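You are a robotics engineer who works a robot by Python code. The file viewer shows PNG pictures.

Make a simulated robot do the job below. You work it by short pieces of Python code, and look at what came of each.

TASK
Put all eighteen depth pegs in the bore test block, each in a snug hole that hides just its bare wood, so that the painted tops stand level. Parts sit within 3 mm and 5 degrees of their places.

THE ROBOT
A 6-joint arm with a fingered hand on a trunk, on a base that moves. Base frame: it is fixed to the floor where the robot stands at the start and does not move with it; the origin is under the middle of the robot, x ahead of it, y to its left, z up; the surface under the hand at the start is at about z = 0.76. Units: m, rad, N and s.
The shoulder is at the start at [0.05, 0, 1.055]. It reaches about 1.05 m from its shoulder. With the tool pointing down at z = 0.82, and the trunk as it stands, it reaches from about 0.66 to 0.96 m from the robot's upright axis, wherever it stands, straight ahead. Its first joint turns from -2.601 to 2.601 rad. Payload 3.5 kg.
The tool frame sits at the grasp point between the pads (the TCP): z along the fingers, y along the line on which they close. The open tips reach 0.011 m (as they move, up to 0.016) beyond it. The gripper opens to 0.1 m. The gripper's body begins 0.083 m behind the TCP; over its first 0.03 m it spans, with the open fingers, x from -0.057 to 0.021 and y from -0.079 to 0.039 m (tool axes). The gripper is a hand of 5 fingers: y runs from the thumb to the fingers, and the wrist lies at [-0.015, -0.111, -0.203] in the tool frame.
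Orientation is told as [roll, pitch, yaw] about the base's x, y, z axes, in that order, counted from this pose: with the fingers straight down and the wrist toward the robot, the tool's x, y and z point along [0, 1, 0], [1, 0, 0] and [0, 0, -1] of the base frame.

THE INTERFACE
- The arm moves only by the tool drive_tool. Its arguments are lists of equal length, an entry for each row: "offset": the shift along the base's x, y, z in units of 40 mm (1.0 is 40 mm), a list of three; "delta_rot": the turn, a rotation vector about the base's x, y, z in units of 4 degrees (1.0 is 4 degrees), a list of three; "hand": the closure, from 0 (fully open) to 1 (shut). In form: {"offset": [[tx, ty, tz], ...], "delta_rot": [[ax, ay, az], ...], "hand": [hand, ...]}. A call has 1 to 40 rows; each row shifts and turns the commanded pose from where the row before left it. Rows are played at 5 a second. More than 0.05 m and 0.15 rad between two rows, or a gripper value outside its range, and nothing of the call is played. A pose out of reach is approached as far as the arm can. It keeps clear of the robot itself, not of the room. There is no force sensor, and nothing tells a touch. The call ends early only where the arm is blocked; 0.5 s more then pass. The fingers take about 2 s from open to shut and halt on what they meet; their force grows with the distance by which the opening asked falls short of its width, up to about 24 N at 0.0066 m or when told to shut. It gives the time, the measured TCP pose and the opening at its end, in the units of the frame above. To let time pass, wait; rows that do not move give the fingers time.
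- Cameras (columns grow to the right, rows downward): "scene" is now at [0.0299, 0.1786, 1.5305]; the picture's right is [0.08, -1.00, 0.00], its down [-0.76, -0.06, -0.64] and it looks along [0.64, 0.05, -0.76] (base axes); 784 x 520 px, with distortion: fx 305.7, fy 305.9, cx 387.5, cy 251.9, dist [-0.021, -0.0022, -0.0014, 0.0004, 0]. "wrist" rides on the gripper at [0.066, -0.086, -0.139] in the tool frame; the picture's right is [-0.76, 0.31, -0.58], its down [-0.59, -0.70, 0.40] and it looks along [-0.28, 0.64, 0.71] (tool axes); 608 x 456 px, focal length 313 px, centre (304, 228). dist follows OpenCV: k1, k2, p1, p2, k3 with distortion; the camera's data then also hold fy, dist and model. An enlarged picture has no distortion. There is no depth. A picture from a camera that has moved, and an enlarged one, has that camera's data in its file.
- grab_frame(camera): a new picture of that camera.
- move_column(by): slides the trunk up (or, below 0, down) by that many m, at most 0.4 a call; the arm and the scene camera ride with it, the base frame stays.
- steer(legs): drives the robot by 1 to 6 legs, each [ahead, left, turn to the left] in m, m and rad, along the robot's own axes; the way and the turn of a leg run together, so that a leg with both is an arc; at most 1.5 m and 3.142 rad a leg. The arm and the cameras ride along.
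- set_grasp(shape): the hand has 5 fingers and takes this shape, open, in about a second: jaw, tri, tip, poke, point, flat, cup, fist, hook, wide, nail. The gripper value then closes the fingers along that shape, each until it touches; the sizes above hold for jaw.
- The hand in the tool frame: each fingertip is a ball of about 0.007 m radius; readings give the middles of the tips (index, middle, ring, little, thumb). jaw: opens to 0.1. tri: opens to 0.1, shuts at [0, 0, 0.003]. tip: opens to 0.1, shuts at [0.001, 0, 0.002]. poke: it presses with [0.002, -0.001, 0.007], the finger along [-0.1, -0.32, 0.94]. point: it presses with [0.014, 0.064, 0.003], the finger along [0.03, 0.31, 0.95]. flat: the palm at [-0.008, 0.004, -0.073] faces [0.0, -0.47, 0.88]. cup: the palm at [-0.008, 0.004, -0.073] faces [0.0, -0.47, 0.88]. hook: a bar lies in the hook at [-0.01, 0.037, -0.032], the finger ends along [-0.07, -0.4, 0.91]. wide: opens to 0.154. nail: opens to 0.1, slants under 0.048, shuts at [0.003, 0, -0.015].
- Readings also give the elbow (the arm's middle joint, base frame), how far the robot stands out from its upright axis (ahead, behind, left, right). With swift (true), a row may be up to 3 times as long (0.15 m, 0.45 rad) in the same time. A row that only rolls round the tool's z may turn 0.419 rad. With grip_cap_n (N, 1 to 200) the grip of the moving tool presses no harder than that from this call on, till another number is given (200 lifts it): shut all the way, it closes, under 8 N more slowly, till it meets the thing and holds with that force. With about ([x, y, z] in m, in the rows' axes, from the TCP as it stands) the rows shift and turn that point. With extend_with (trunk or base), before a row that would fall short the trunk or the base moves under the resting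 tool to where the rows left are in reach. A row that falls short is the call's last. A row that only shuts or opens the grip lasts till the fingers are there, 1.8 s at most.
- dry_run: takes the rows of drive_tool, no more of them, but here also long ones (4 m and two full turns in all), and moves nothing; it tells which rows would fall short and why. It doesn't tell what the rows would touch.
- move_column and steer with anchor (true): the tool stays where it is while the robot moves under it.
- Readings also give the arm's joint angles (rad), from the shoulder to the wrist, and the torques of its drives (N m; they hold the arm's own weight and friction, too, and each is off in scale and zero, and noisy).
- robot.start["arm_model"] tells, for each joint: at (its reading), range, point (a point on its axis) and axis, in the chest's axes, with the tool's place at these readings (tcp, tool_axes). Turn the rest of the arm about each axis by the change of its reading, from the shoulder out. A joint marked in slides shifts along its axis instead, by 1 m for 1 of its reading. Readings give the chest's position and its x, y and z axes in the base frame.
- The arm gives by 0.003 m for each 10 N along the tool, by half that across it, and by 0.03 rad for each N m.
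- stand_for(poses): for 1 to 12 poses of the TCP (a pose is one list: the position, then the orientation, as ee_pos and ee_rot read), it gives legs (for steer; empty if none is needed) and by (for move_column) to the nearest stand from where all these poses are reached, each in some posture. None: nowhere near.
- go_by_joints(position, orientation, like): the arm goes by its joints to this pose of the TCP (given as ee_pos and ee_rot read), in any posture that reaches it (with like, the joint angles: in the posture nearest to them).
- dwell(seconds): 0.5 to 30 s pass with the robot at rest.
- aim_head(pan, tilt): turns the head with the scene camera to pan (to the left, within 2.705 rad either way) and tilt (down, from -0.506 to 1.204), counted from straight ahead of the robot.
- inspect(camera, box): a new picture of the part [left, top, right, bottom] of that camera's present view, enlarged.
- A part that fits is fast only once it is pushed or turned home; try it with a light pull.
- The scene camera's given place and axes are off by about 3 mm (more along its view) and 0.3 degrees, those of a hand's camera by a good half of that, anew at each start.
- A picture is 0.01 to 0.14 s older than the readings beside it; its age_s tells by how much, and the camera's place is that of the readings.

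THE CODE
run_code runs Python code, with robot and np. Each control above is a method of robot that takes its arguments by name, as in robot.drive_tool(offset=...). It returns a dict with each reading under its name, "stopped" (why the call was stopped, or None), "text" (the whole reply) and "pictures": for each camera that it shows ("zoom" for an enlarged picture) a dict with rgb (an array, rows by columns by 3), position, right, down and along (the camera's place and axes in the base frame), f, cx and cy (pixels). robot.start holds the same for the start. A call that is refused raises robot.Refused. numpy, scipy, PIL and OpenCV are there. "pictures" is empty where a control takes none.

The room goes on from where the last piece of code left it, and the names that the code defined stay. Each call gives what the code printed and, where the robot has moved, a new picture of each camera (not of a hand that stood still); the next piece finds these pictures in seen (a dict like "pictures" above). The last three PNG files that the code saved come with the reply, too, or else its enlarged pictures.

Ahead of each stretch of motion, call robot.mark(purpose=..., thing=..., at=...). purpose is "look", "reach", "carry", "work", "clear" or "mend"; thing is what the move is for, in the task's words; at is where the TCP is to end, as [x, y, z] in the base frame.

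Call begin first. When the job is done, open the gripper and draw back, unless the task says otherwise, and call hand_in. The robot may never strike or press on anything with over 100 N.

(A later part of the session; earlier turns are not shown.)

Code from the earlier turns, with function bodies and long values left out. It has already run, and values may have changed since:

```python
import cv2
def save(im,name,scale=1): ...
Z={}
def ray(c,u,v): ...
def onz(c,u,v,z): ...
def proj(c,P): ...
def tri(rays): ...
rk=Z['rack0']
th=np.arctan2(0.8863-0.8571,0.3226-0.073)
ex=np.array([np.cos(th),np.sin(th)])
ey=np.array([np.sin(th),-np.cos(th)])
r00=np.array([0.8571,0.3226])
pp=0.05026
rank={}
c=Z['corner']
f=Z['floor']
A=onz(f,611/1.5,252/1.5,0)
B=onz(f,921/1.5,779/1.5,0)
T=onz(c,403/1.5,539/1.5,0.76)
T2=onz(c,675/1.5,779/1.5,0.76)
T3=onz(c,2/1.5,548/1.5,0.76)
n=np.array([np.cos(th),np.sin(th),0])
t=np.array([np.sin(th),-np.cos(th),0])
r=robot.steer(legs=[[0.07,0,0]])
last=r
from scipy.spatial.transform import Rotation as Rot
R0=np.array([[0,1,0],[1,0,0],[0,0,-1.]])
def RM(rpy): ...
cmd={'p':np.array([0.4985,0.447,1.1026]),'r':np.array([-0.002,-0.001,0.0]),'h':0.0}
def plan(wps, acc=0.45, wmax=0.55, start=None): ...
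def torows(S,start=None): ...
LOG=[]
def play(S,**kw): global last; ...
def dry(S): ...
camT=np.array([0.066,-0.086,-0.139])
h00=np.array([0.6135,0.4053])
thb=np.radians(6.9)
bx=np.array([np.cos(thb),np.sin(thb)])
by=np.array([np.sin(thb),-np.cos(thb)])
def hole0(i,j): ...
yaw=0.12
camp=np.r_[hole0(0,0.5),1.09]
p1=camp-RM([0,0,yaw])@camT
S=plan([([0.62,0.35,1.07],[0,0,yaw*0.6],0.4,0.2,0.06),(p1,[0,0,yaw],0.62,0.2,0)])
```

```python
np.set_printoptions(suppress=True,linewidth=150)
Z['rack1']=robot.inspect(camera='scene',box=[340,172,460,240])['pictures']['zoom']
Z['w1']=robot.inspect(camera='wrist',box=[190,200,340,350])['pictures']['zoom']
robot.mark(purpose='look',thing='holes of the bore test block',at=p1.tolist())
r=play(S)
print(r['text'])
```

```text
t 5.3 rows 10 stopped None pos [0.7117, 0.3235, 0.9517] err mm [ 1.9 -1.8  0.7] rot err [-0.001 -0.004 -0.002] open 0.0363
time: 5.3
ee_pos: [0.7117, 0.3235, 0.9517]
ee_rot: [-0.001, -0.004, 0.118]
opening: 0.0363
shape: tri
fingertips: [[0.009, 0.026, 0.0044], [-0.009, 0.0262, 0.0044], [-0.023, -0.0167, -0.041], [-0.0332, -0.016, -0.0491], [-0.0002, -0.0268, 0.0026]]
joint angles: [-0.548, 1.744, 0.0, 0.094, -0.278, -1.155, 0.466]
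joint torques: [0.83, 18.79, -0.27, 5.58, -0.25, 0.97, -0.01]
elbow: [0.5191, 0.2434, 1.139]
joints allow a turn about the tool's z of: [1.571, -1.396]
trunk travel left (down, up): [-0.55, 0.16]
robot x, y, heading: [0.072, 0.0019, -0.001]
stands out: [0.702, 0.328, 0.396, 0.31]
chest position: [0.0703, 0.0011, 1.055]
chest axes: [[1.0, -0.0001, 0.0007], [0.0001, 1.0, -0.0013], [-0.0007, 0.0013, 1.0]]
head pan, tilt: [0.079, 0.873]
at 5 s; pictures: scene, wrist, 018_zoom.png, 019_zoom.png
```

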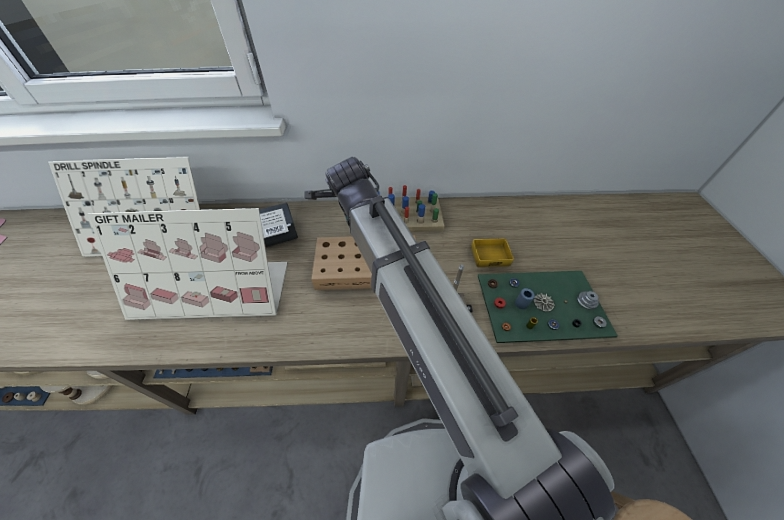

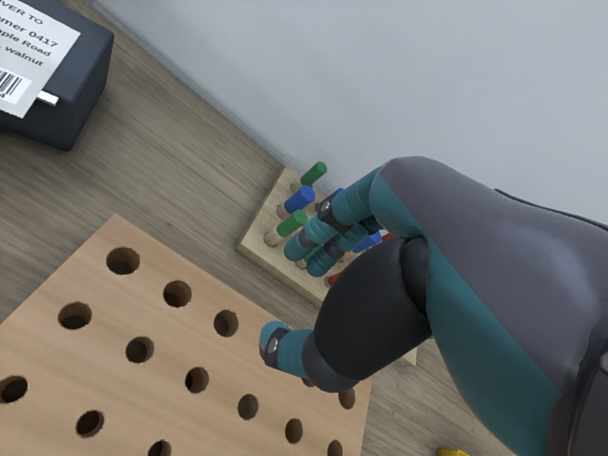

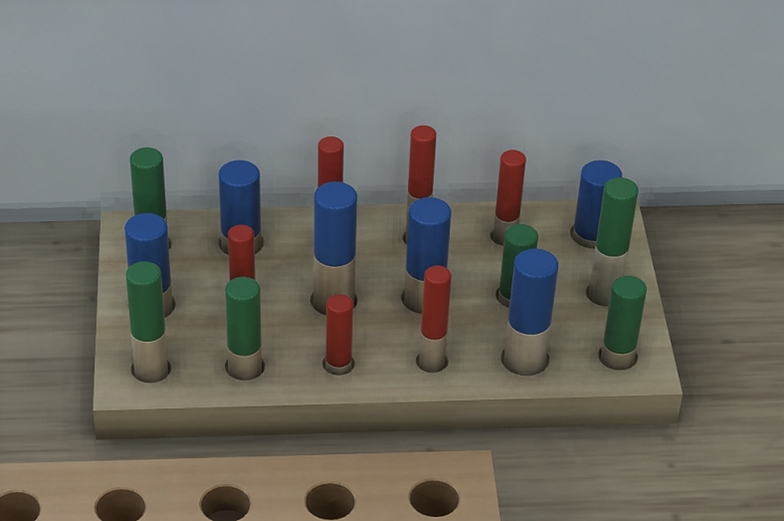

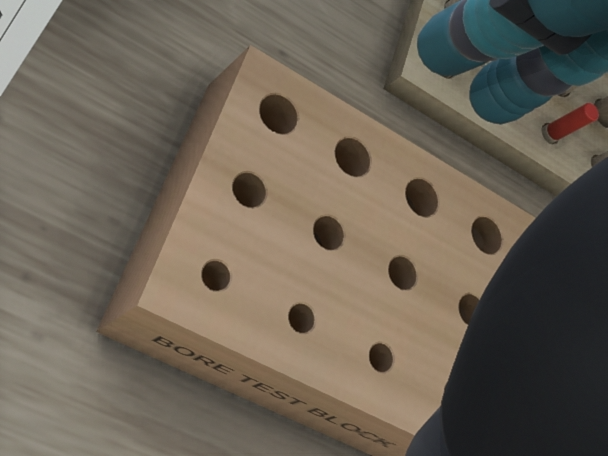

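```python
ZB=0.818
def zoomat(cam,c,P,half=(50,37.5)):
    u,v=proj(c,P);H,W=c['rgb'].shape[:2]
    u=np.clip(u,half[0],W-half[0]);v=np.clip(v,half[1],H-half[1])
    return robot.inspect(camera=cam,box=[int(u-half[0]),int(v-half[1]),int(u+half[0]),int(v+half[1])])['pictures']['zoom']
def rectify(c,ctr,z,half=0.016,n=256):
    g=(np.arange(n)-(n-1)/2)*2*half/n
    U,V=np.meshgrid(g,g)
    P=np.stack([ctr[0]-V*bx[0]+U*by[0],ctr[1]-V*bx[1]+U*by[1],np.full_like(U,z)],-1)
    uv=proj(c,P).astype(np.float32)
    return cv2.remap(c['rgb'],uv[...,0]-0.5,uv[...,1]-0.5,cv2.INTER_CUBIC)
def holeviews(c,ij):
    out={}
    for i,j in ij:
        P=np.r_[hole0(i,j),ZB];u,v=proj(c,P)
        if -5<u<610 and -5<v<460: out[i,j]=zoomat('wrist',c,P)
    return out
ALL=[(i,j) for i in range(3) for j in range(6)]
W1=r['pictures']['wrist'];V1=holeviews(W1,ALL)
def sheet(V,name,cols=range(6),n=256,gam=0.55):
    im=np.zeros((3*n,len(cols)*n,3),np.uint8)
    for (i,j),c in V.items():
        if j in cols:
            k=list(cols).index(j)
            im[(2-i)*n:(3-i)*n,k*n:(k+1)*n]=np.clip((rectify(c,hole0(i,j),ZB,n=n)/170.)**gam*255,0,255)
    save(im,name)
sheet(V1,'s1.png',cols=range(4),n=360)
print({k:v['f'] for k,v in V1.items()})
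```

```text
Traceback (most recent call last):
  File "code13", line 20, in <module>
    W1=r['pictures']['wrist'];V1=holeviews(W1,ALL)
       ~~~~~~~~~~~~~^^^^^^^^^
KeyError: 'wrist'
at 5 s; pictures: none, as the robot has not moved
```

```python
W1=seen['wrist'];print({a:b for a,b in W1.items() if a!='rgb'});V1=holeviews(W1,ALL)
def sheet(V,name,cols=range(6),n=256,gam=0.55):
    im=np.zeros((3*n,len(cols)*n,3),np.uint8)
    for (i,j),c in V.items():
        if j in cols:
            k=list(cols).index(j)
            im[(2-i)*n:(3-i)*n,k*n:(k+1)*n]=np.clip((rectify(c,hole0(i,j),ZB,n=n)/170.)**gam*255,0,255)
    save(im,name)
sheet(V1,'s1.png',cols=range(4),n=360)
print({k:v['f'] for k,v in V1.items()})
```

```text
{'position': array([0.6176, 0.3816, 1.0893]), 'right': array([ 0.3923, -0.7163,  0.5771]), 'down': array([-0.6275, -0.6671, -0.4015]), 'along': array([ 0.6727, -0.2046, -0.7111]), 'f': 313.1, 'cx': 304.0, 'cy': 228.0, 'age_s': 0.02}
{(0, 0): 1903.8, (0, 1): 1903.8, (0, 2): 1903.8, (1, 0): 1903.8, (1, 1): 1903.8, (1, 2): 1903.8, (1, 3): 1903.8, (1, 4): 1903.8, (1, 5): 1903.8, (2, 0): 1903.8, (2, 1): 1903.8, (2, 2): 1903.8, (2, 3): 1903.8, (2, 4): 1903.8, (2, 5): 1903.8}
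at 5 s; pictures: s1.png
```

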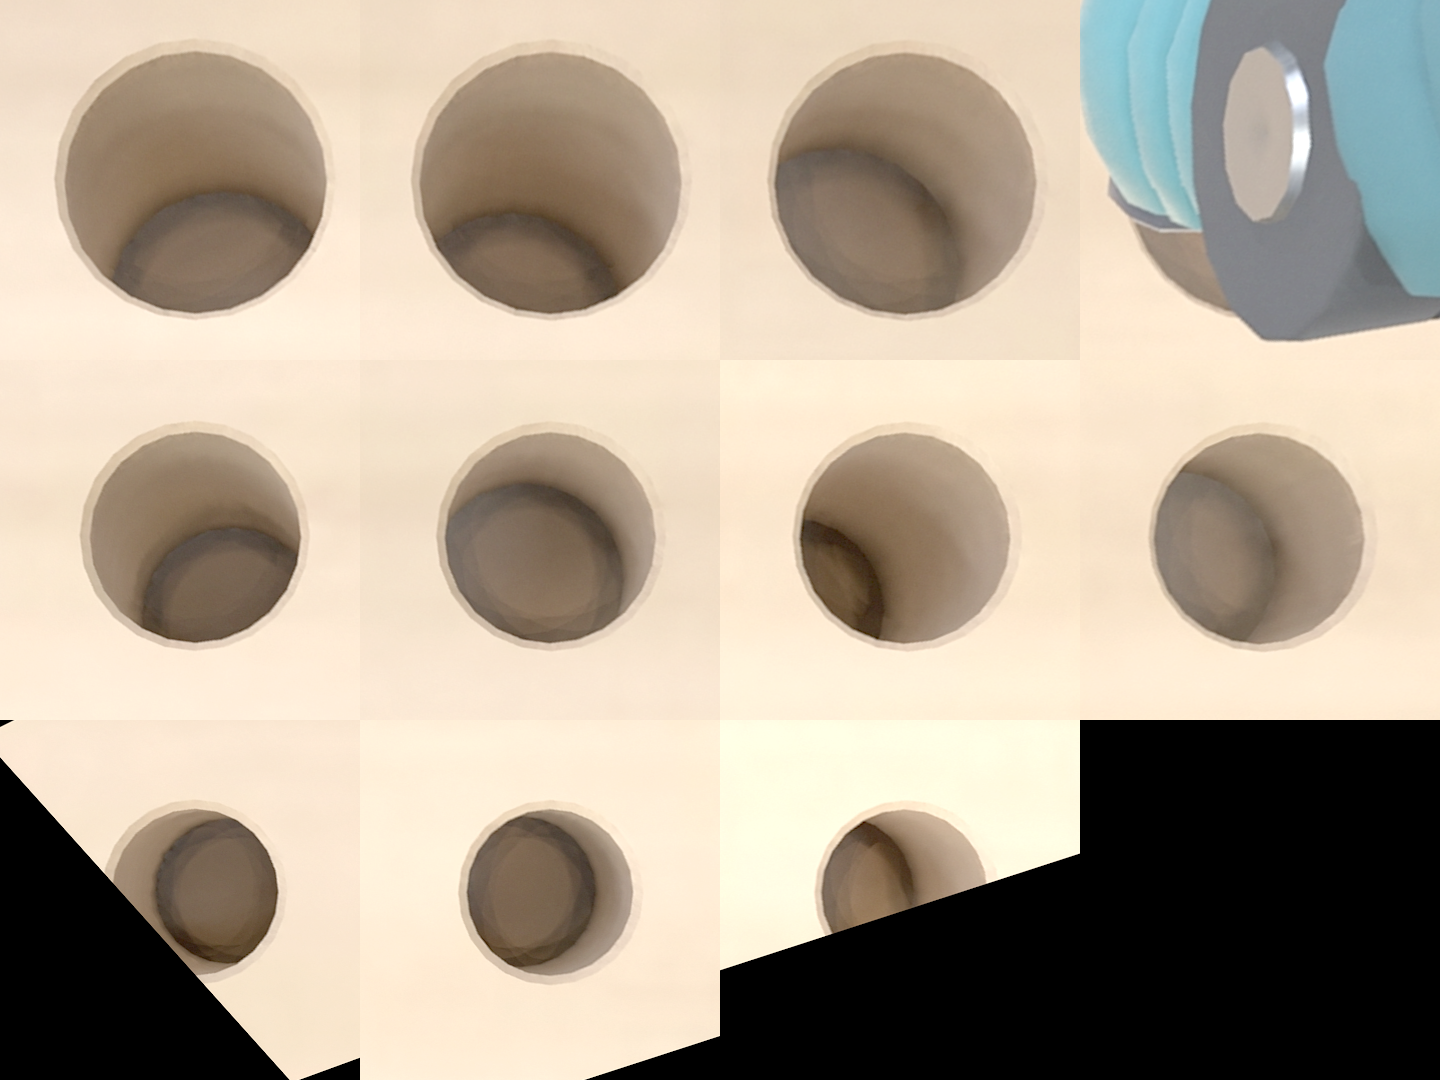

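```python
from scipy import ndimage as ndi, optimize as opt
HR={0:0.0074,1:0.0094,2:0.0118}
def samp(c,P,img=None):
    uv=proj(c,P);g=img if img is not None else c['rgb'].astype(float).mean(2)
    H,W=g.shape[:2]
    ok=(uv[...,0]>2)&(uv[...,0]<W-2)&(uv[...,1]>2)&(uv[...,1]<H-2)
    val=ndi.map_coordinates(g,[uv[...,1]-0.5,uv[...,0]-0.5],order=1)
    return val,ok
def circfit(p,r0=None,c0=None,fs=0.00008):
    c0=p.mean(0) if c0 is None else c0
    if r0 is None:
        o=opt.least_squares(lambda x:np.linalg.norm(p-x[:2],axis=1)-x[2],np.r_[c0,np.linalg.norm(p-c0,axis=1).mean()],loss='cauchy',f_scale=fs,x_scale=1e-3);return o.x[:2],o.x[2],o.fun
    o=opt.least_squares(lambda x:np.linalg.norm(p-x,axis=1)-r0,c0,loss='cauchy',f_scale=fs,x_scale=1e-3);return o.x,r0,o.fun
def rimfit(c,ctr,z,r0,win=(0.003,0.001,0.0005)):
    g=np.log(ndi.gaussian_filter(c['rgb'].astype(float)[...,0],0.8)+5)
    a=np.linspace(0,2*np.pi,120,endpoint=False);D=np.stack([np.cos(a),np.sin(a)],1);rr=r0
    for w in win:
        rs=np.arange(rr-w,rr+w,0.00003)
        P=ctr+rs[None,:,None]*D[:,None,:];P=np.concatenate([P,np.full(P.shape[:2]+(1,),z)],-1)
        val,ok=samp(c,P,g);gr=ndi.gaussian_filter1d(val,2,axis=1,order=1)
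        k=gr.argmax(1);good=ok.all(1)&(gr.max(1)>0.008)
        if good.sum()<30: return None
        p=ctr+rs[k][good,None]*D[good]
        ctr,rr,e=circfit(p,c0=ctr,fs=w/12)
    return ctr,rr,(np.abs(e)<0.00012).sum()/120
def depthfit(c,ctr,z,r):
    rgb=ndi.gaussian_filter(c['rgb'].astype(float),(1,1,0))
    chrom=np.log(rgb[...,0]+3)-np.log(rgb[...,2]+3);lum=np.log(rgb.mean(2)+3)
    cam=c['position'];H=cam[2]-z
    a=np.linspace(0,2*np.pi,240,endpoint=False);D=np.stack([np.cos(a),np.sin(a)],1)
    ds=np.arange(0.010,0.058,0.0002);sc_=[]
    for d in ds:
        s=H/(H+d);cc=cam[:2]+(ctr-cam[:2])*s;p=cc+r*s*D
        vis=np.linalg.norm(p-ctr,axis=1)<r-0.0006
        if vis.sum()<15: sc_.append(0);continue
        pi=np.c_[(p-0.00018*D)[vis],np.full(vis.sum(),z)];po=np.c_[(p+0.00018*D)[vis],np.full(vis.sum(),z)]
        v1,o1=samp(c,pi,chrom);v2,o2=samp(c,po,chrom);l1,_=samp(c,pi,lum);l2,_=samp(c,po,lum)
        ok=o1&o2
        sc_.append(np.mean((v2-v1+0.5*(l2-l1))[ok]) if ok.sum()>10 else 0)
    sc_=np.array(sc_);return ds[sc_.argmax()],sc_.max()
F1={}
for (i,j),c in V1.items():
    o=rimfit(c,hole0(i,j),ZB,HR[i])
    if o is None: continue
    d,s=depthfit(c,o[0],ZB,o[1]);F1[i,j]=o
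    print(i,j,o[0].round(5),'dia',round(o[1]*2e3,2),'q',round(o[2],2),'depth',round(d*1e3,1),round(s,3))
```

```text
0 0 [0.61436 0.40407] dia 14.67 q 0.7 depth 40.2 0.298
0 1 [0.62027 0.35485] dia 14.67 q 1.0 depth 28.6 0.218
0 2 [0.62621 0.30569] dia 14.66 q 0.55 depth 21.6 0.09
1 0 [0.66355 0.40999] dia 18.61 q 1.0 depth 46.0 0.274
1 1 [0.66946 0.36079] dia 18.61 q 1.0 depth 22.6 0.229
1 2 [0.67537 0.3116 ] dia 18.59 q 1.0 depth 41.2 0.122
1 3 [0.68126 0.26248] dia 18.59 q 1.0 depth 16.6 0.077
1 4 [0.68717 0.21335] dia 18.58 q 1.0 depth 25.4 0.004
1 5 [0.69313 0.16427] dia 18.5 q 0.58 depth 21.4 0.013
2 0 [0.71274 0.41591] dia 23.14 q 1.0 depth 34.6 0.27
2 1 [0.71864 0.3667 ] dia 23.13 q 1.0 depth 40.6 0.241
2 2 [0.72454 0.31752] dia 23.12 q 1.0 depth 22.8 0.125
2 3 [0.72987 0.26882] dia 21.81 q 0.2 depth 22.0 0.044
2 4 [0.73638 0.21925] dia 23.22 q 0.28 depth 25.6 0.106
2 5 [0.74219 0.17012] dia 23.06 q 0.65 depth 10.2 0.001
at 5 s; pictures: none, as the robot has not moved
```

```python
Z['w1rack']=robot.inspect(camera='wrist',box=[225,150,345,290])['pictures']['zoom']
camp=np.r_[hole0(-0.3,3.7),1.10]
p2=camp-RM([0,0,yaw])@camT;print(p2)
S=plan([(p2,[0,0,yaw],0.62,0.2,0)])
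robot.mark(purpose='look',thing='holes of the bore test block',at=p2.tolist())
r=play(S)
W2=robot.grab_frame(camera='wrist')['pictures']['wrist'];V2=holeviews(W2,ALL)
sheet(V2,'s2.png',cols=range(2,6),n=360)
F2={}
for (i,j),c in V2.items():
    o=rimfit(c,hole0(i,j),ZB,HR[i])
    if o is None: continue
    d,s=depthfit(c,o[0],ZB,o[1]);F2[i,j]=o
    print(i,j,o[0].round(5),'dia',round(o[1]*2e3,2),'q',round(o[2],2),'depth',round(d*1e3,1),round(s,3))
```

```text
[0.7141165  0.16460772 0.961     ]
t 7.2 rows 7 stopped None pos [0.7155, 0.1636, 0.961] err mm [ 1.4 -1.  -0. ] rot err [-0.001 -0.004 -0.002] open 0.0363
0 3 [0.6312  0.25341] dia 14.67 q 0.98 depth 16.2 0.253
0 4 [0.63706 0.20419] dia 14.66 q 0.99 depth 46.4 0.288
0 5 [0.6429  0.15503] dia 14.67 q 1.0 depth 34.8 0.306
1 2 [0.67651 0.30951] dia 14.29 q 0.18 depth 38.0 0.075
1 3 [0.68039 0.25926] dia 18.62 q 1.0 depth 16.4 0.171
1 4 [0.68624 0.21006] dia 18.61 q 1.0 depth 34.4 0.286
1 5 [0.69208 0.16087] dia 18.59 q 1.0 depth 28.6 0.267
2 1 [0.71791 0.36353] dia 23.15 q 0.52 depth 32.6 0.011
2 2 [0.72374 0.31433] dia 23.16 q 1.0 depth 22.6 0.161
2 3 [0.72958 0.26511] dia 23.15 q 1.0 depth 16.6 0.125
2 4 [0.73544 0.21592] dia 23.12 q 1.0 depth 46.2 0.253
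2 5 [0.74127 0.16671] dia 23.11 q 1.0 depth 28.6 0.196
at 7 s; pictures: scene, wrist, s2.png
```

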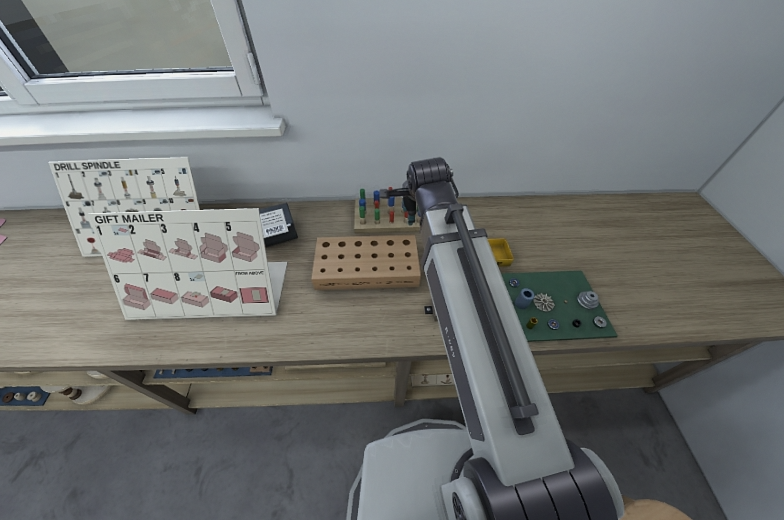

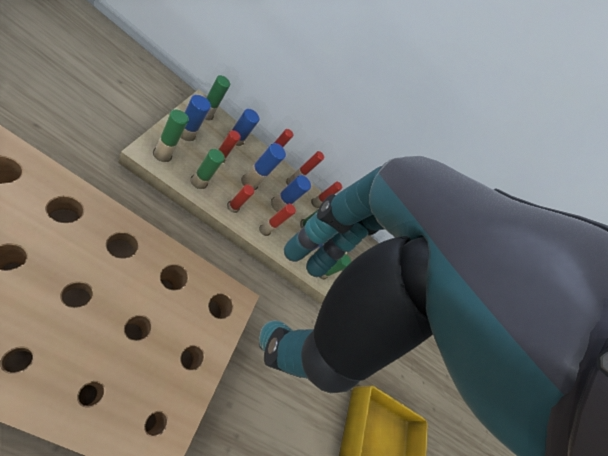

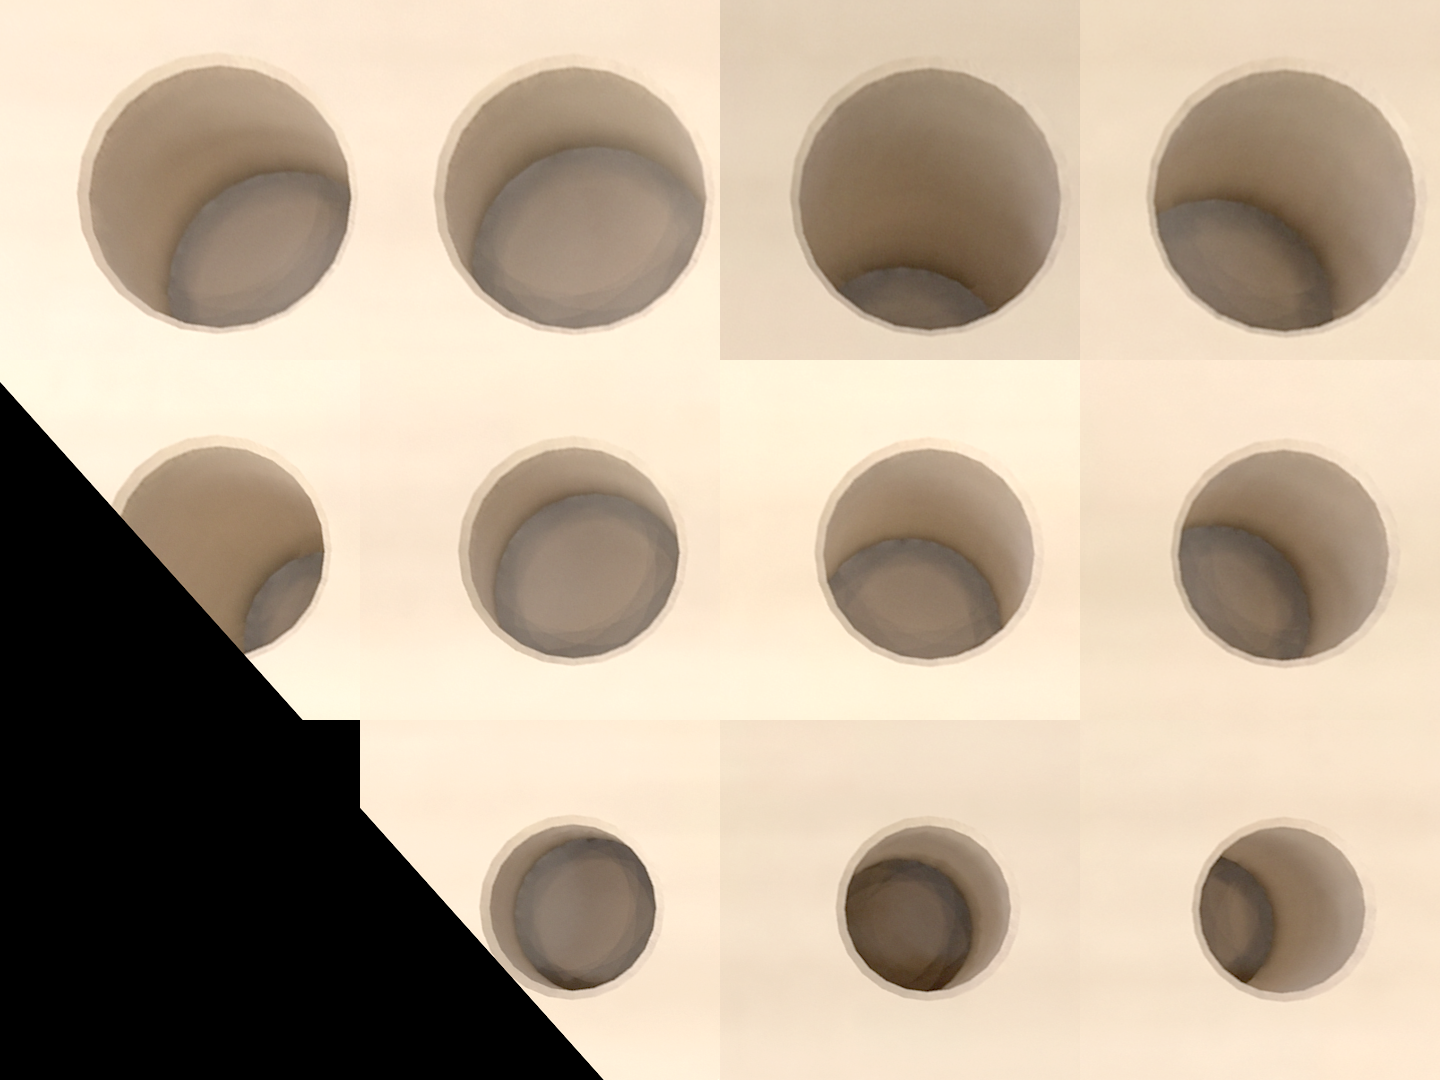

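```python
import time
depthk={0:[4,2,1,0,5,3],1:[5,1,4,0,3,2],2:[3,4,1,0,5,2]}
rowof={'r':0,'g':1,'b':2}
target={(c,k):(rowof[c],depthk[rowof[c]].index(k)) for c in 'rgb' for k in range(6)}
def camR(c): return np.stack([c['right'],c['down'],c['along']],1)
def gridfit(c,F,z,rot=True):
    # measured rays -> grid pose in the camera's reported frame
    ks=[k for k,o in F.items() if o[2]>0.5 and abs(o[1]-HR[k[0]])<0.0006]
    Pm=np.array([np.r_[F[k][0],z] for k in ks]);D=Pm-c['position']
    G=np.array([[0.05*(i-1),-0.05*(j-2.5),0] for i,j in ks])
    def f(x):
        R=Rot.from_euler('xyz',[x[4] if rot else 0,x[5] if rot else 0,x[3]]).as_matrix()
        Q=G@R.T+x[:3]-c['position']
        return ((Q[:,:2]/Q[:,2:]-D[:,:2]/D[:,2:])*D[:,2:]).ravel()*1e3
    o=opt.least_squares(f,np.r_[hole0(1,2.5),z,thb,0,0],x_scale=1e-3,loss='soft_l1',f_scale=0.05)
    return o.x,np.abs(o.fun).max(),len(ks)
for c,F in ((W1,F1),(W2,F2)):
    print(gridfit(c,F,ZB));print(gridfit(c,F,ZB,False))
t0=time.time()
Z['w2a']=robot.inspect(camera='wrist',box=[140,70,300,190])['pictures']['zoom']
Z['w2b']=robot.inspect(camera='wrist',box=[210,150,370,300])['pictures']['zoom']
Z['w2c']=robot.inspect(camera='wrist',box=[230,215,400,400])['pictures']['zoom']
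print(time.time()-t0)
for k in ('w2a','w2b','w2c'): save(Z[k]['rgb'],k+'.png',1.6)
```

```text
(array([ 0.67890462,  0.28612769,  0.81538874,  0.11980351,  0.0013018 , -0.00032026]), np.float64(0.054964080627363944), 13)
(array([0.67892279, 0.28612927, 0.81530507, 0.11961828, 0.        , 0.        ]), np.float64(0.08472965235343881), 13)
(array([0.67798242, 0.28444703, 0.81543757, 0.11840949, 0.00056883, 0.00017797]), np.float64(0.017521600725395527), 11)
(array([0.6779829 , 0.28445474, 0.81542256, 0.11831673, 0.        , 0.        ]), np.float64(0.024246654961786573), 11)
2.6400411128997803
at 7 s; pictures: w2a.png, w2b.png, w2c.png
```

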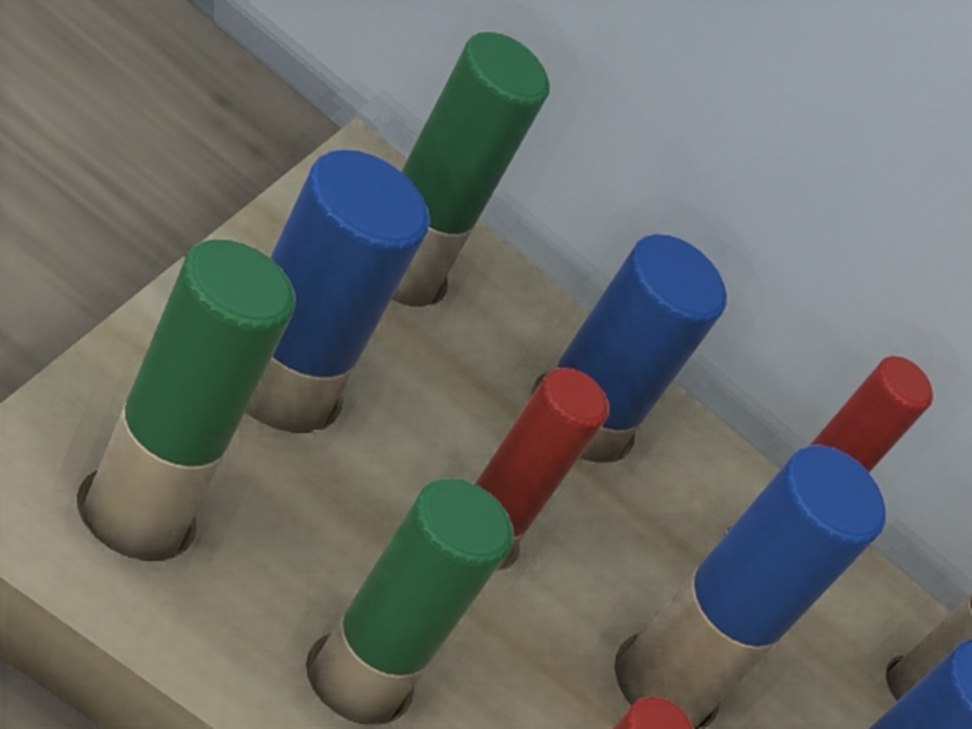

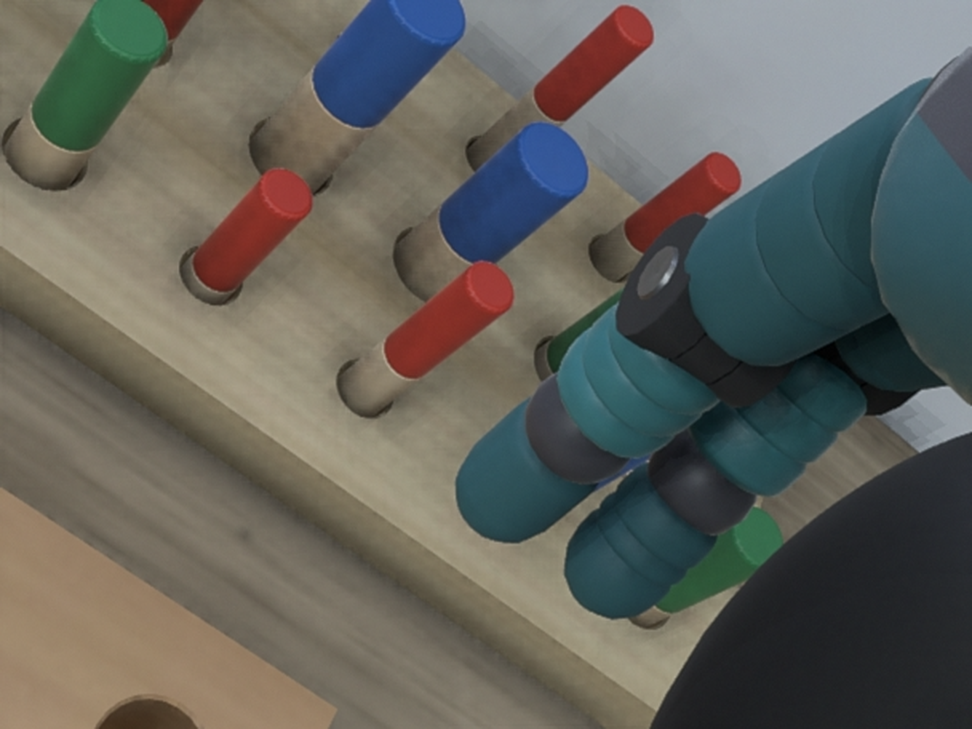

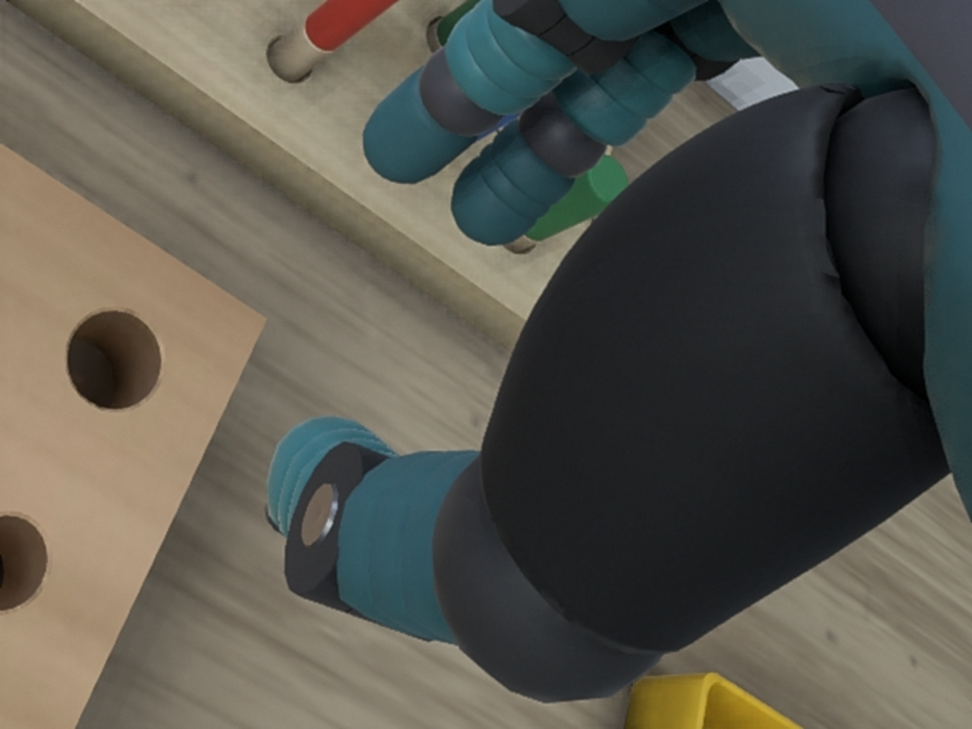

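```python
from scipy.spatial import ConvexHull
for k,pt in (('w2a',(200,370)),('w2a',(340,280)),('w2a',(545,460)),('w2a',(490,70)),('w2a',(365,190)),('w2b',(510,490)),('w2b',(640,400))):
    q=Z[k]['rgb'][int(pt[1]/1.6),int(pt[0]/1.6)].astype(float);print(q,(q/q.sum()).round(2))
COL={'r':np.array([0.66,0.17,0.16]),'g':np.array([0.17,0.53,0.30]),'b':np.array([0.14,0.29,0.57])}
PR={'r':0.007,'g':0.009,'b':0.0115};LP=0.040;CH=0.0007
ANG=np.linspace(0,2*np.pi,72,endpoint=False)
def ring(r,z): return np.stack([r*np.cos(ANG),r*np.sin(ANG),np.full(len(ANG),z)],1)
def outline(c,T,R,r,L,step=6,bottomch=0):
    # silhouette samples of a cylinder (top T, axes R) in peg frame, with image normals
    Pm=np.vstack([ring(r-CH,0),ring(r,-CH),ring(r,-L+bottomch)]+([ring(r-bottomch,-L)] if bottomch else []))
    uv=proj(c,Pm@R.T+T);h=ConvexHull(uv).vertices;out=[];nn=[];accd=0
    for a,b_ in zip(h,np.roll(h,-1)):
        d=uv[b_]-uv[a];l=np.linalg.norm(d);n=np.array([d[1],-d[0]])/l
        while accd<l:
            t_=accd/l;out.append(Pm[a]*(1-t_)+Pm[b_]*t_);nn.append(n);accd+=step
        accd-=l
    return np.array(out),np.array(nn)
def profiles(c,uv,n,w):
    s=np.arange(-w-5,w+5.01,0.5);q=uv[:,None,:]+s[None,:,None]*n[:,None,:]
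    H,W=c['rgb'].shape[:2];ok=((q[...,0]>1)&(q[...,0]<W-1)&(q[...,1]>1)&(q[...,1]<H-1)).all(1)
    if 'sm' not in c: c['sm']=cv2.GaussianBlur(c['rgb'].astype(np.float32),(0,0),0.8)
    pr=cv2.remap(c['sm'],(q[...,0]-0.5).astype(np.float32),(q[...,1]-0.5).astype(np.float32),cv2.INTER_LINEAR)
    return s,pr,ok
def coloredge(c,uv,n,col,w):
    s,pr,ok=profiles(c,uv,n,w)
    ch=pr/(pr.sum(2,keepdims=True)+1e-3);Lk=np.exp(-((ch-COL[col])**2).sum(2)/(2*0.075**2))
    ker=np.r_[np.ones(7)/7,np.zeros(5),-np.ones(7)/7]
    sc_=ndi.correlate1d(Lk,ker,axis=1,mode='nearest');sc_[:,np.abs(s)>w]=-1
    k=(sc_-0.1*np.abs(s)/max(w,1)).argmax(1);ok&=sc_.max(1)>0.45
    g=np.linalg.norm(ndi.gaussian_filter1d(pr,1.5,axis=1,order=1),axis=2)
    wt=g**3*(np.abs(np.arange(len(s))[None]-k[:,None])<=6)
    return (wt*s).sum(1)/(wt.sum(1)+1e-9),ok
def rapid(pairs,model,x0,prior=None,wins=(0.005,0.002,0.0008,0.0005),vis=None):
    # pairs: (picture, id); model(x,id)->(T,R,r,L,col)
    x=np.array(x0,float)
    for wm in wins:
        obs=[]
        for c,pid in pairs:
            T,R,r_,L,col=model(x,pid,c);dist=(T-c['position'])@c['along']
            if dist<0.05: continue
            Pm,n=outline(c,T,R,r_,L);uv=proj(c,Pm@R.T+T)
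            e,ok=coloredge(c,uv,n,col,max(3,wm*c['f']/dist))
            if vis is not None: ok&=vis(c,pid,Pm)
            if ok.sum()<4: continue
            Pn=Pm[ok]/np.array([r_,r_,L])
            obs.append((c,pid,Pn,n[ok],uv[ok]+e[ok,None]*n[ok],dist/c['f']*1e3))
        def f(x):
            out=[]
            for c,pid,Pn,n,m,sc_ in obs:
                T,R,r_,L,col=model(x,pid,c)
                out.append(((proj(c,(Pn*np.array([r_,r_,L]))@R.T+T)-m)*n).sum(1)*sc_)
            if prior is not None: out.append(prior(x))
            return np.concatenate(out)
        o=opt.least_squares(f,x,x_scale=1e-3,loss='cauchy',f_scale=max(wm*1e3/5,0.1));x=o.x
    return x,o.fun,obs
def overlay(c,items,name,scale=1.6,pts=None):
    im=cv2.resize(c['rgb'].astype(np.uint8),None,fx=scale,fy=scale,interpolation=cv2.INTER_CUBIC)
    for T,R,r_,L in items:
        Pm,n=outline(c,T,R,r_,L,step=5)
        for u,v in proj(c,Pm@R.T+T)*scale:
            if 0<=u<im.shape[1] and 0<=v<im.shape[0]: cv2.circle(im,(int(u),int(v)),1,(255,255,0),-1)
    if pts is not None:
        for u,v in pts*scale:
            if 0<=u<im.shape[1] and 0<=v<im.shape[0]: cv2.circle(im,(int(u),int(v)),1,(255,0,255),-1)
    if name: save(im,name)
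    return im
PEGS=[(c,k) for c in 'rgb' for k in range(6)]
def rackpos(x,pid):
    i,j=rank[pid];a=x[3]
    return np.array([x[0]+0.05*((i-1)*np.cos(a)+(j-2.5)*np.sin(a)),x[1]+0.05*((i-1)*np.sin(a)-(j-2.5)*np.cos(a)),x[2]+0.006*pid[1]])
def rackmodel(x,pid,c=None): return rackpos(x,pid),np.eye(3),x[4+'rgb'.index(pid[0])],x[7],pid[0]
ctr=r00+ex*pp+ey*pp*2.5
x0=np.r_[ctr,0.823,th,0.007,0.009,0.0115,0.04]
for nm,pics in (('scene0',[rk]),('scene1',[Z['rack1']]),('w2',[Z['w2a'],Z['w2b']])):
    x,e,obs=rapid([(c,p) for c in pics for p in PEGS],rackmodel,x0)
    print(nm,x.round(5),len(e),np.median(np.abs(e)).round(3))
xr2=x
overlay(Z['w2a'],[rackmodel(x,p)[:4] for p in PEGS],'o1.png');overlay(Z['w2b'],[rackmodel(x,p)[:4] for p in PEGS],'o2.png');
```

```text
[44. 85. 55.] [0.24 0.46 0.3 ]
[ 35.  60. 100.] [0.18 0.31 0.51]
[105.  38.  30.] [0.61 0.22 0.17]
[ 51. 102.  73.] [0.23 0.45 0.32]
[ 46.  81. 144.] [0.17 0.3  0.53]
[45. 78. 84.] [0.22 0.38 0.41]
[49. 92. 99.] [0.2  0.38 0.41]
scene0 [0.9173  0.20359 0.82764 0.12015 0.00674 0.00888 0.01107 0.0398 ] 373 0.061
scene1 [0.91785 0.20365 0.82725 0.12001 0.00676 0.00884 0.01107 0.03983] 335 0.066
w2 [0.91959 0.20138 0.82421 0.11898 0.00666 0.00887 0.011   0.03975] 281 0.053
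at 7 s; pictures: o1.png, o2.png
```

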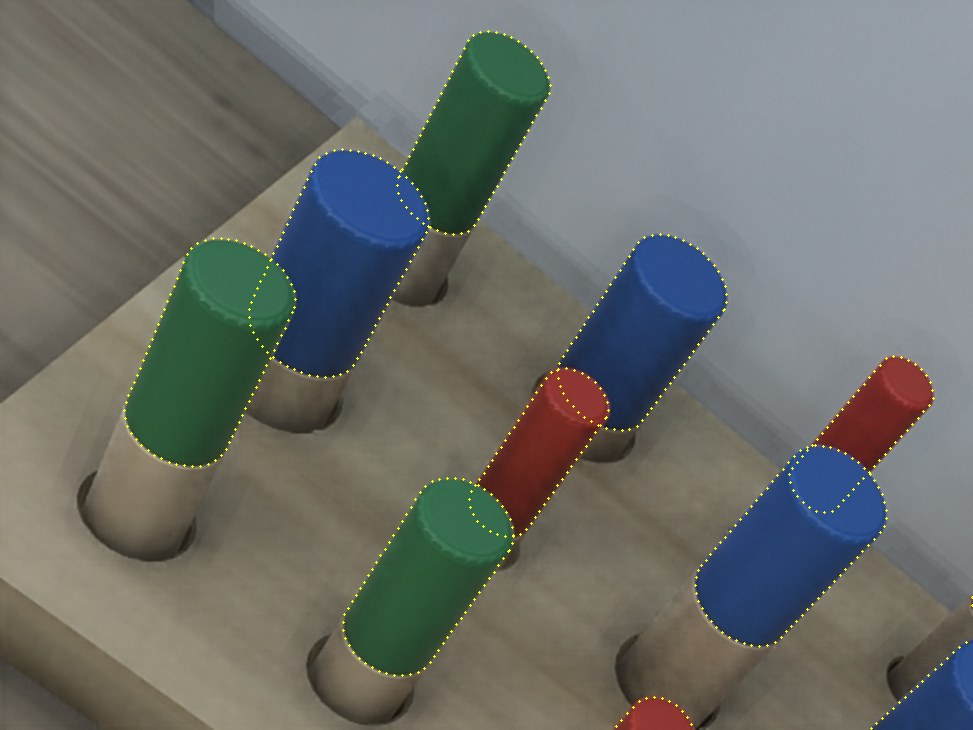

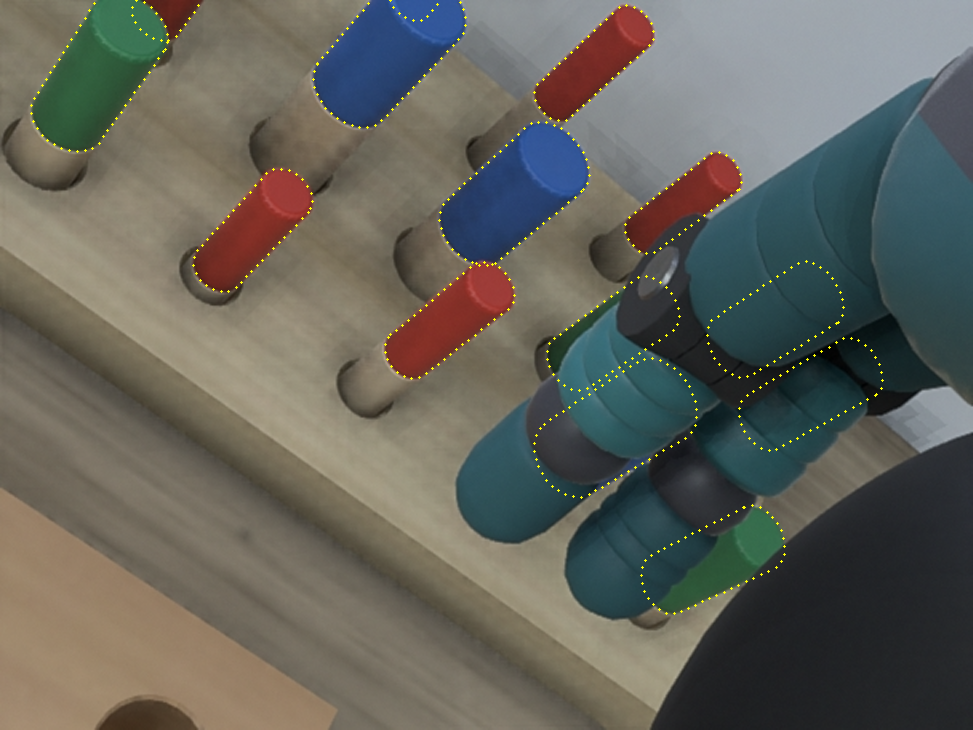

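```python
COL={'r':np.array([0.62,0.205,0.175]),'g':np.array([0.22,0.48,0.30]),'b':np.array([0.165,0.30,0.535])}
PR={'r':0.00672,'g':0.00887,'b':0.01104};LP=0.0398
rs_=[];ps_=[]
for c,pos,rot in ((robot.start['pictures']['wrist'],robot.start['ee_pos'],robot.start['ee_rot']),(W1,LOG[0][2]['ee_pos'],LOG[0][2]['ee_rot']),(W2,LOG[1][2]['ee_pos'],LOG[1][2]['ee_rot'])):
    R=RM(rot);ps_.append(R.T@(c['position']-pos));rs_.append(R.T@camR(c));print(ps_[-1].round(5),rs_[-1].round(4).ravel())
camT=np.mean(ps_,0);camRT=Rot.from_matrix(rs_).mean().as_matrix()
def toolpose(c):
    R=camR(c)@camRT.T; R=Rot.from_matrix(R).as_matrix(); return c['position']-R@camT,R
def sphere_pts(c,C,r):
    d=C-c['position'];D=np.linalg.norm(d);d/=D;a=np.cross(d,c['right']);a/=np.linalg.norm(a);b_=np.cross(d,a)
    return proj(c,C-d*r*r/D+r*np.sqrt(1-r*r/D/D)*(np.cos(ANG)[:,None]*a+np.sin(ANG)[:,None]*b_))
Z['tips']=robot.inspect(camera='wrist',box=[245,230,365,380])['pictures']['zoom']
c=Z['tips'];p,R=toolpose(c)
pts=np.vstack([sphere_pts(c,p+R@np.array(t_),0.007) for t_ in last['fingertips']])
overlay(c,[],'o1.png',2.4,pts);print(last['fingertips'])
```

```text
[ 0.06702 -0.08666 -0.13902] [-0.7571 -0.5894 -0.2819  0.3072 -0.7019  0.6425 -0.5766  0.3999  0.7125]
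[ 0.06864 -0.08605 -0.13801] [-0.7581 -0.5882 -0.2817  0.3076 -0.7033  0.6411 -0.5751  0.3993  0.714 ]
[ 0.06647 -0.08651 -0.13861] [-0.7587 -0.587  -0.282   0.3064 -0.7039  0.6408 -0.5747  0.3999  0.714 ]
[[0.009, 0.026, 0.0044], [-0.009, 0.0262, 0.0044], [-0.023, -0.0167, -0.041], [-0.0332, -0.016, -0.0491], [-0.0002, -0.0268, 0.0026]]
at 7 s; pictures: o1.png
```

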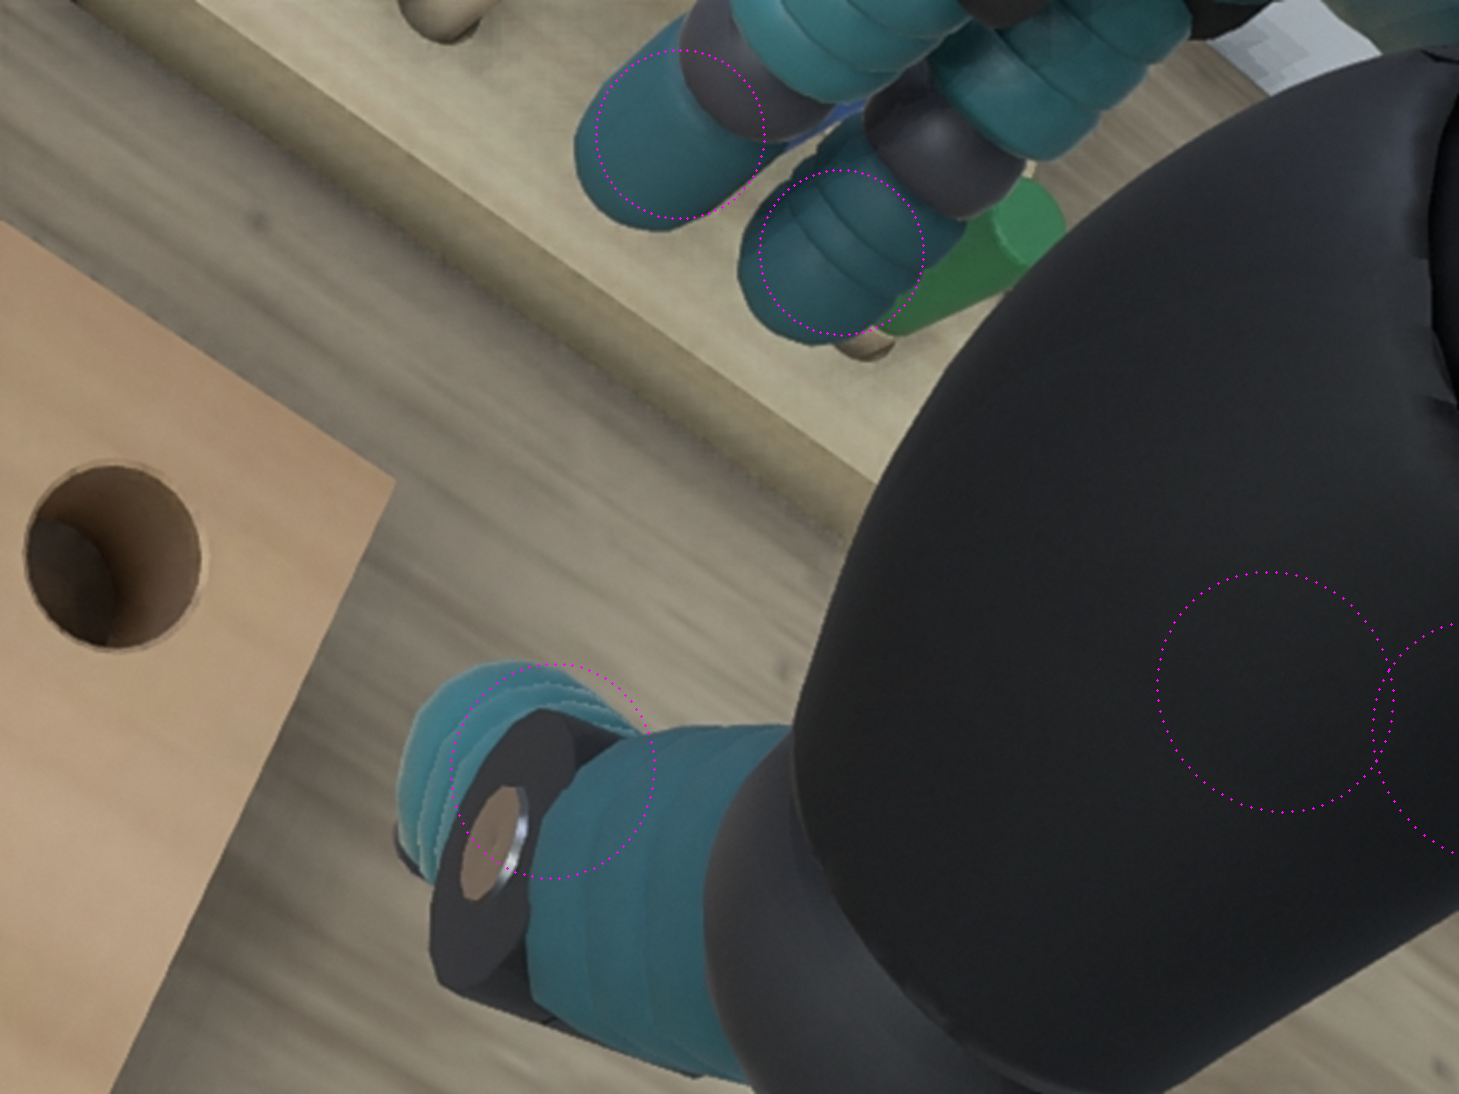

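```python
g1=gridfit(W1,F1,ZB,False)[0];g2=gridfit(W2,F2,ZB,False)[0]
print('true move',(W2['position']-g2[:3])-(W1['position']-g1[:3]),'cmd',p2-p1,'read',np.array(LOG[1][2]['ee_pos'])-LOG[0][2]['ee_pos'],'cam',W2['position']-W1['position'])
print('cam rot',[Rot.from_matrix(camR(c)@camRT.T@R0.T).as_euler('xyz').round(4) for c in (W1,W2)])
# tip silhouettes
c=Z['tips'];COL['t']=np.array([0.2,0.385,0.415])
tp=np.array(last['fingertips'])[:2]
def camtool(c,off): return dict(c,position=off,right=camRT[:,0],down=camRT[:,1],along=camRT[:,2])
cen=[]
for t_,g0 in zip(tp,((660,146),(822,262))):
    g0=np.array(g0)/2.4;a=np.radians(np.linspace(75,200,40));n=np.stack([np.cos(a),np.sin(a)],1)
    e,ok=coloredge(c,g0+35*n,n,'t',6);pp_=(g0+(35+e[:,None])*n)[ok]
    cc,rr,res_=circfit(pp_,c0=g0,fs=0.5);print(cc,rr,np.abs(res_).max());cen.append((cc,rr))
    print('radius mm',rr/c['f']*((t_-camT)@camRT[:,2])*1e3)
nom=np.array([0.066,-0.086,-0.139])
def f(x): return np.r_[np.concatenate([proj(camtool(c,x),t_)-cc for t_,(cc,rr) in zip(tp,cen)])/0.7,(x-nom)/0.0015]
o=opt.least_squares(f,nom,x_scale=1e-3);print(o.x.round(5),o.fun.round(2))
camTrue=o.x
```

```text
true move [ 0.00453989 -0.16042547  0.00978252] cmd [ 0.00433053 -0.16064323  0.01      ] read [ 0.0038 -0.1599  0.0093] cam [ 0.0036 -0.1621  0.0099]
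cam rot [array([-0.0008, -0.0033,  0.1181]), array([-0.0002, -0.0036,  0.1168])]
[272.64637392  63.06594234] 33.427903108071845 0.4083066214702882
radius mm 6.691706360080972
[340.39632302 110.97221518] 33.014525311536566 1.3309402614323105
radius mm 6.789372168583477
[ 0.06648 -0.08479 -0.14022] [ 0.25 -0.83 -0.21  0.74  0.32  0.81 -0.81]
at 7 s; pictures: none, as the robot has not moved
```

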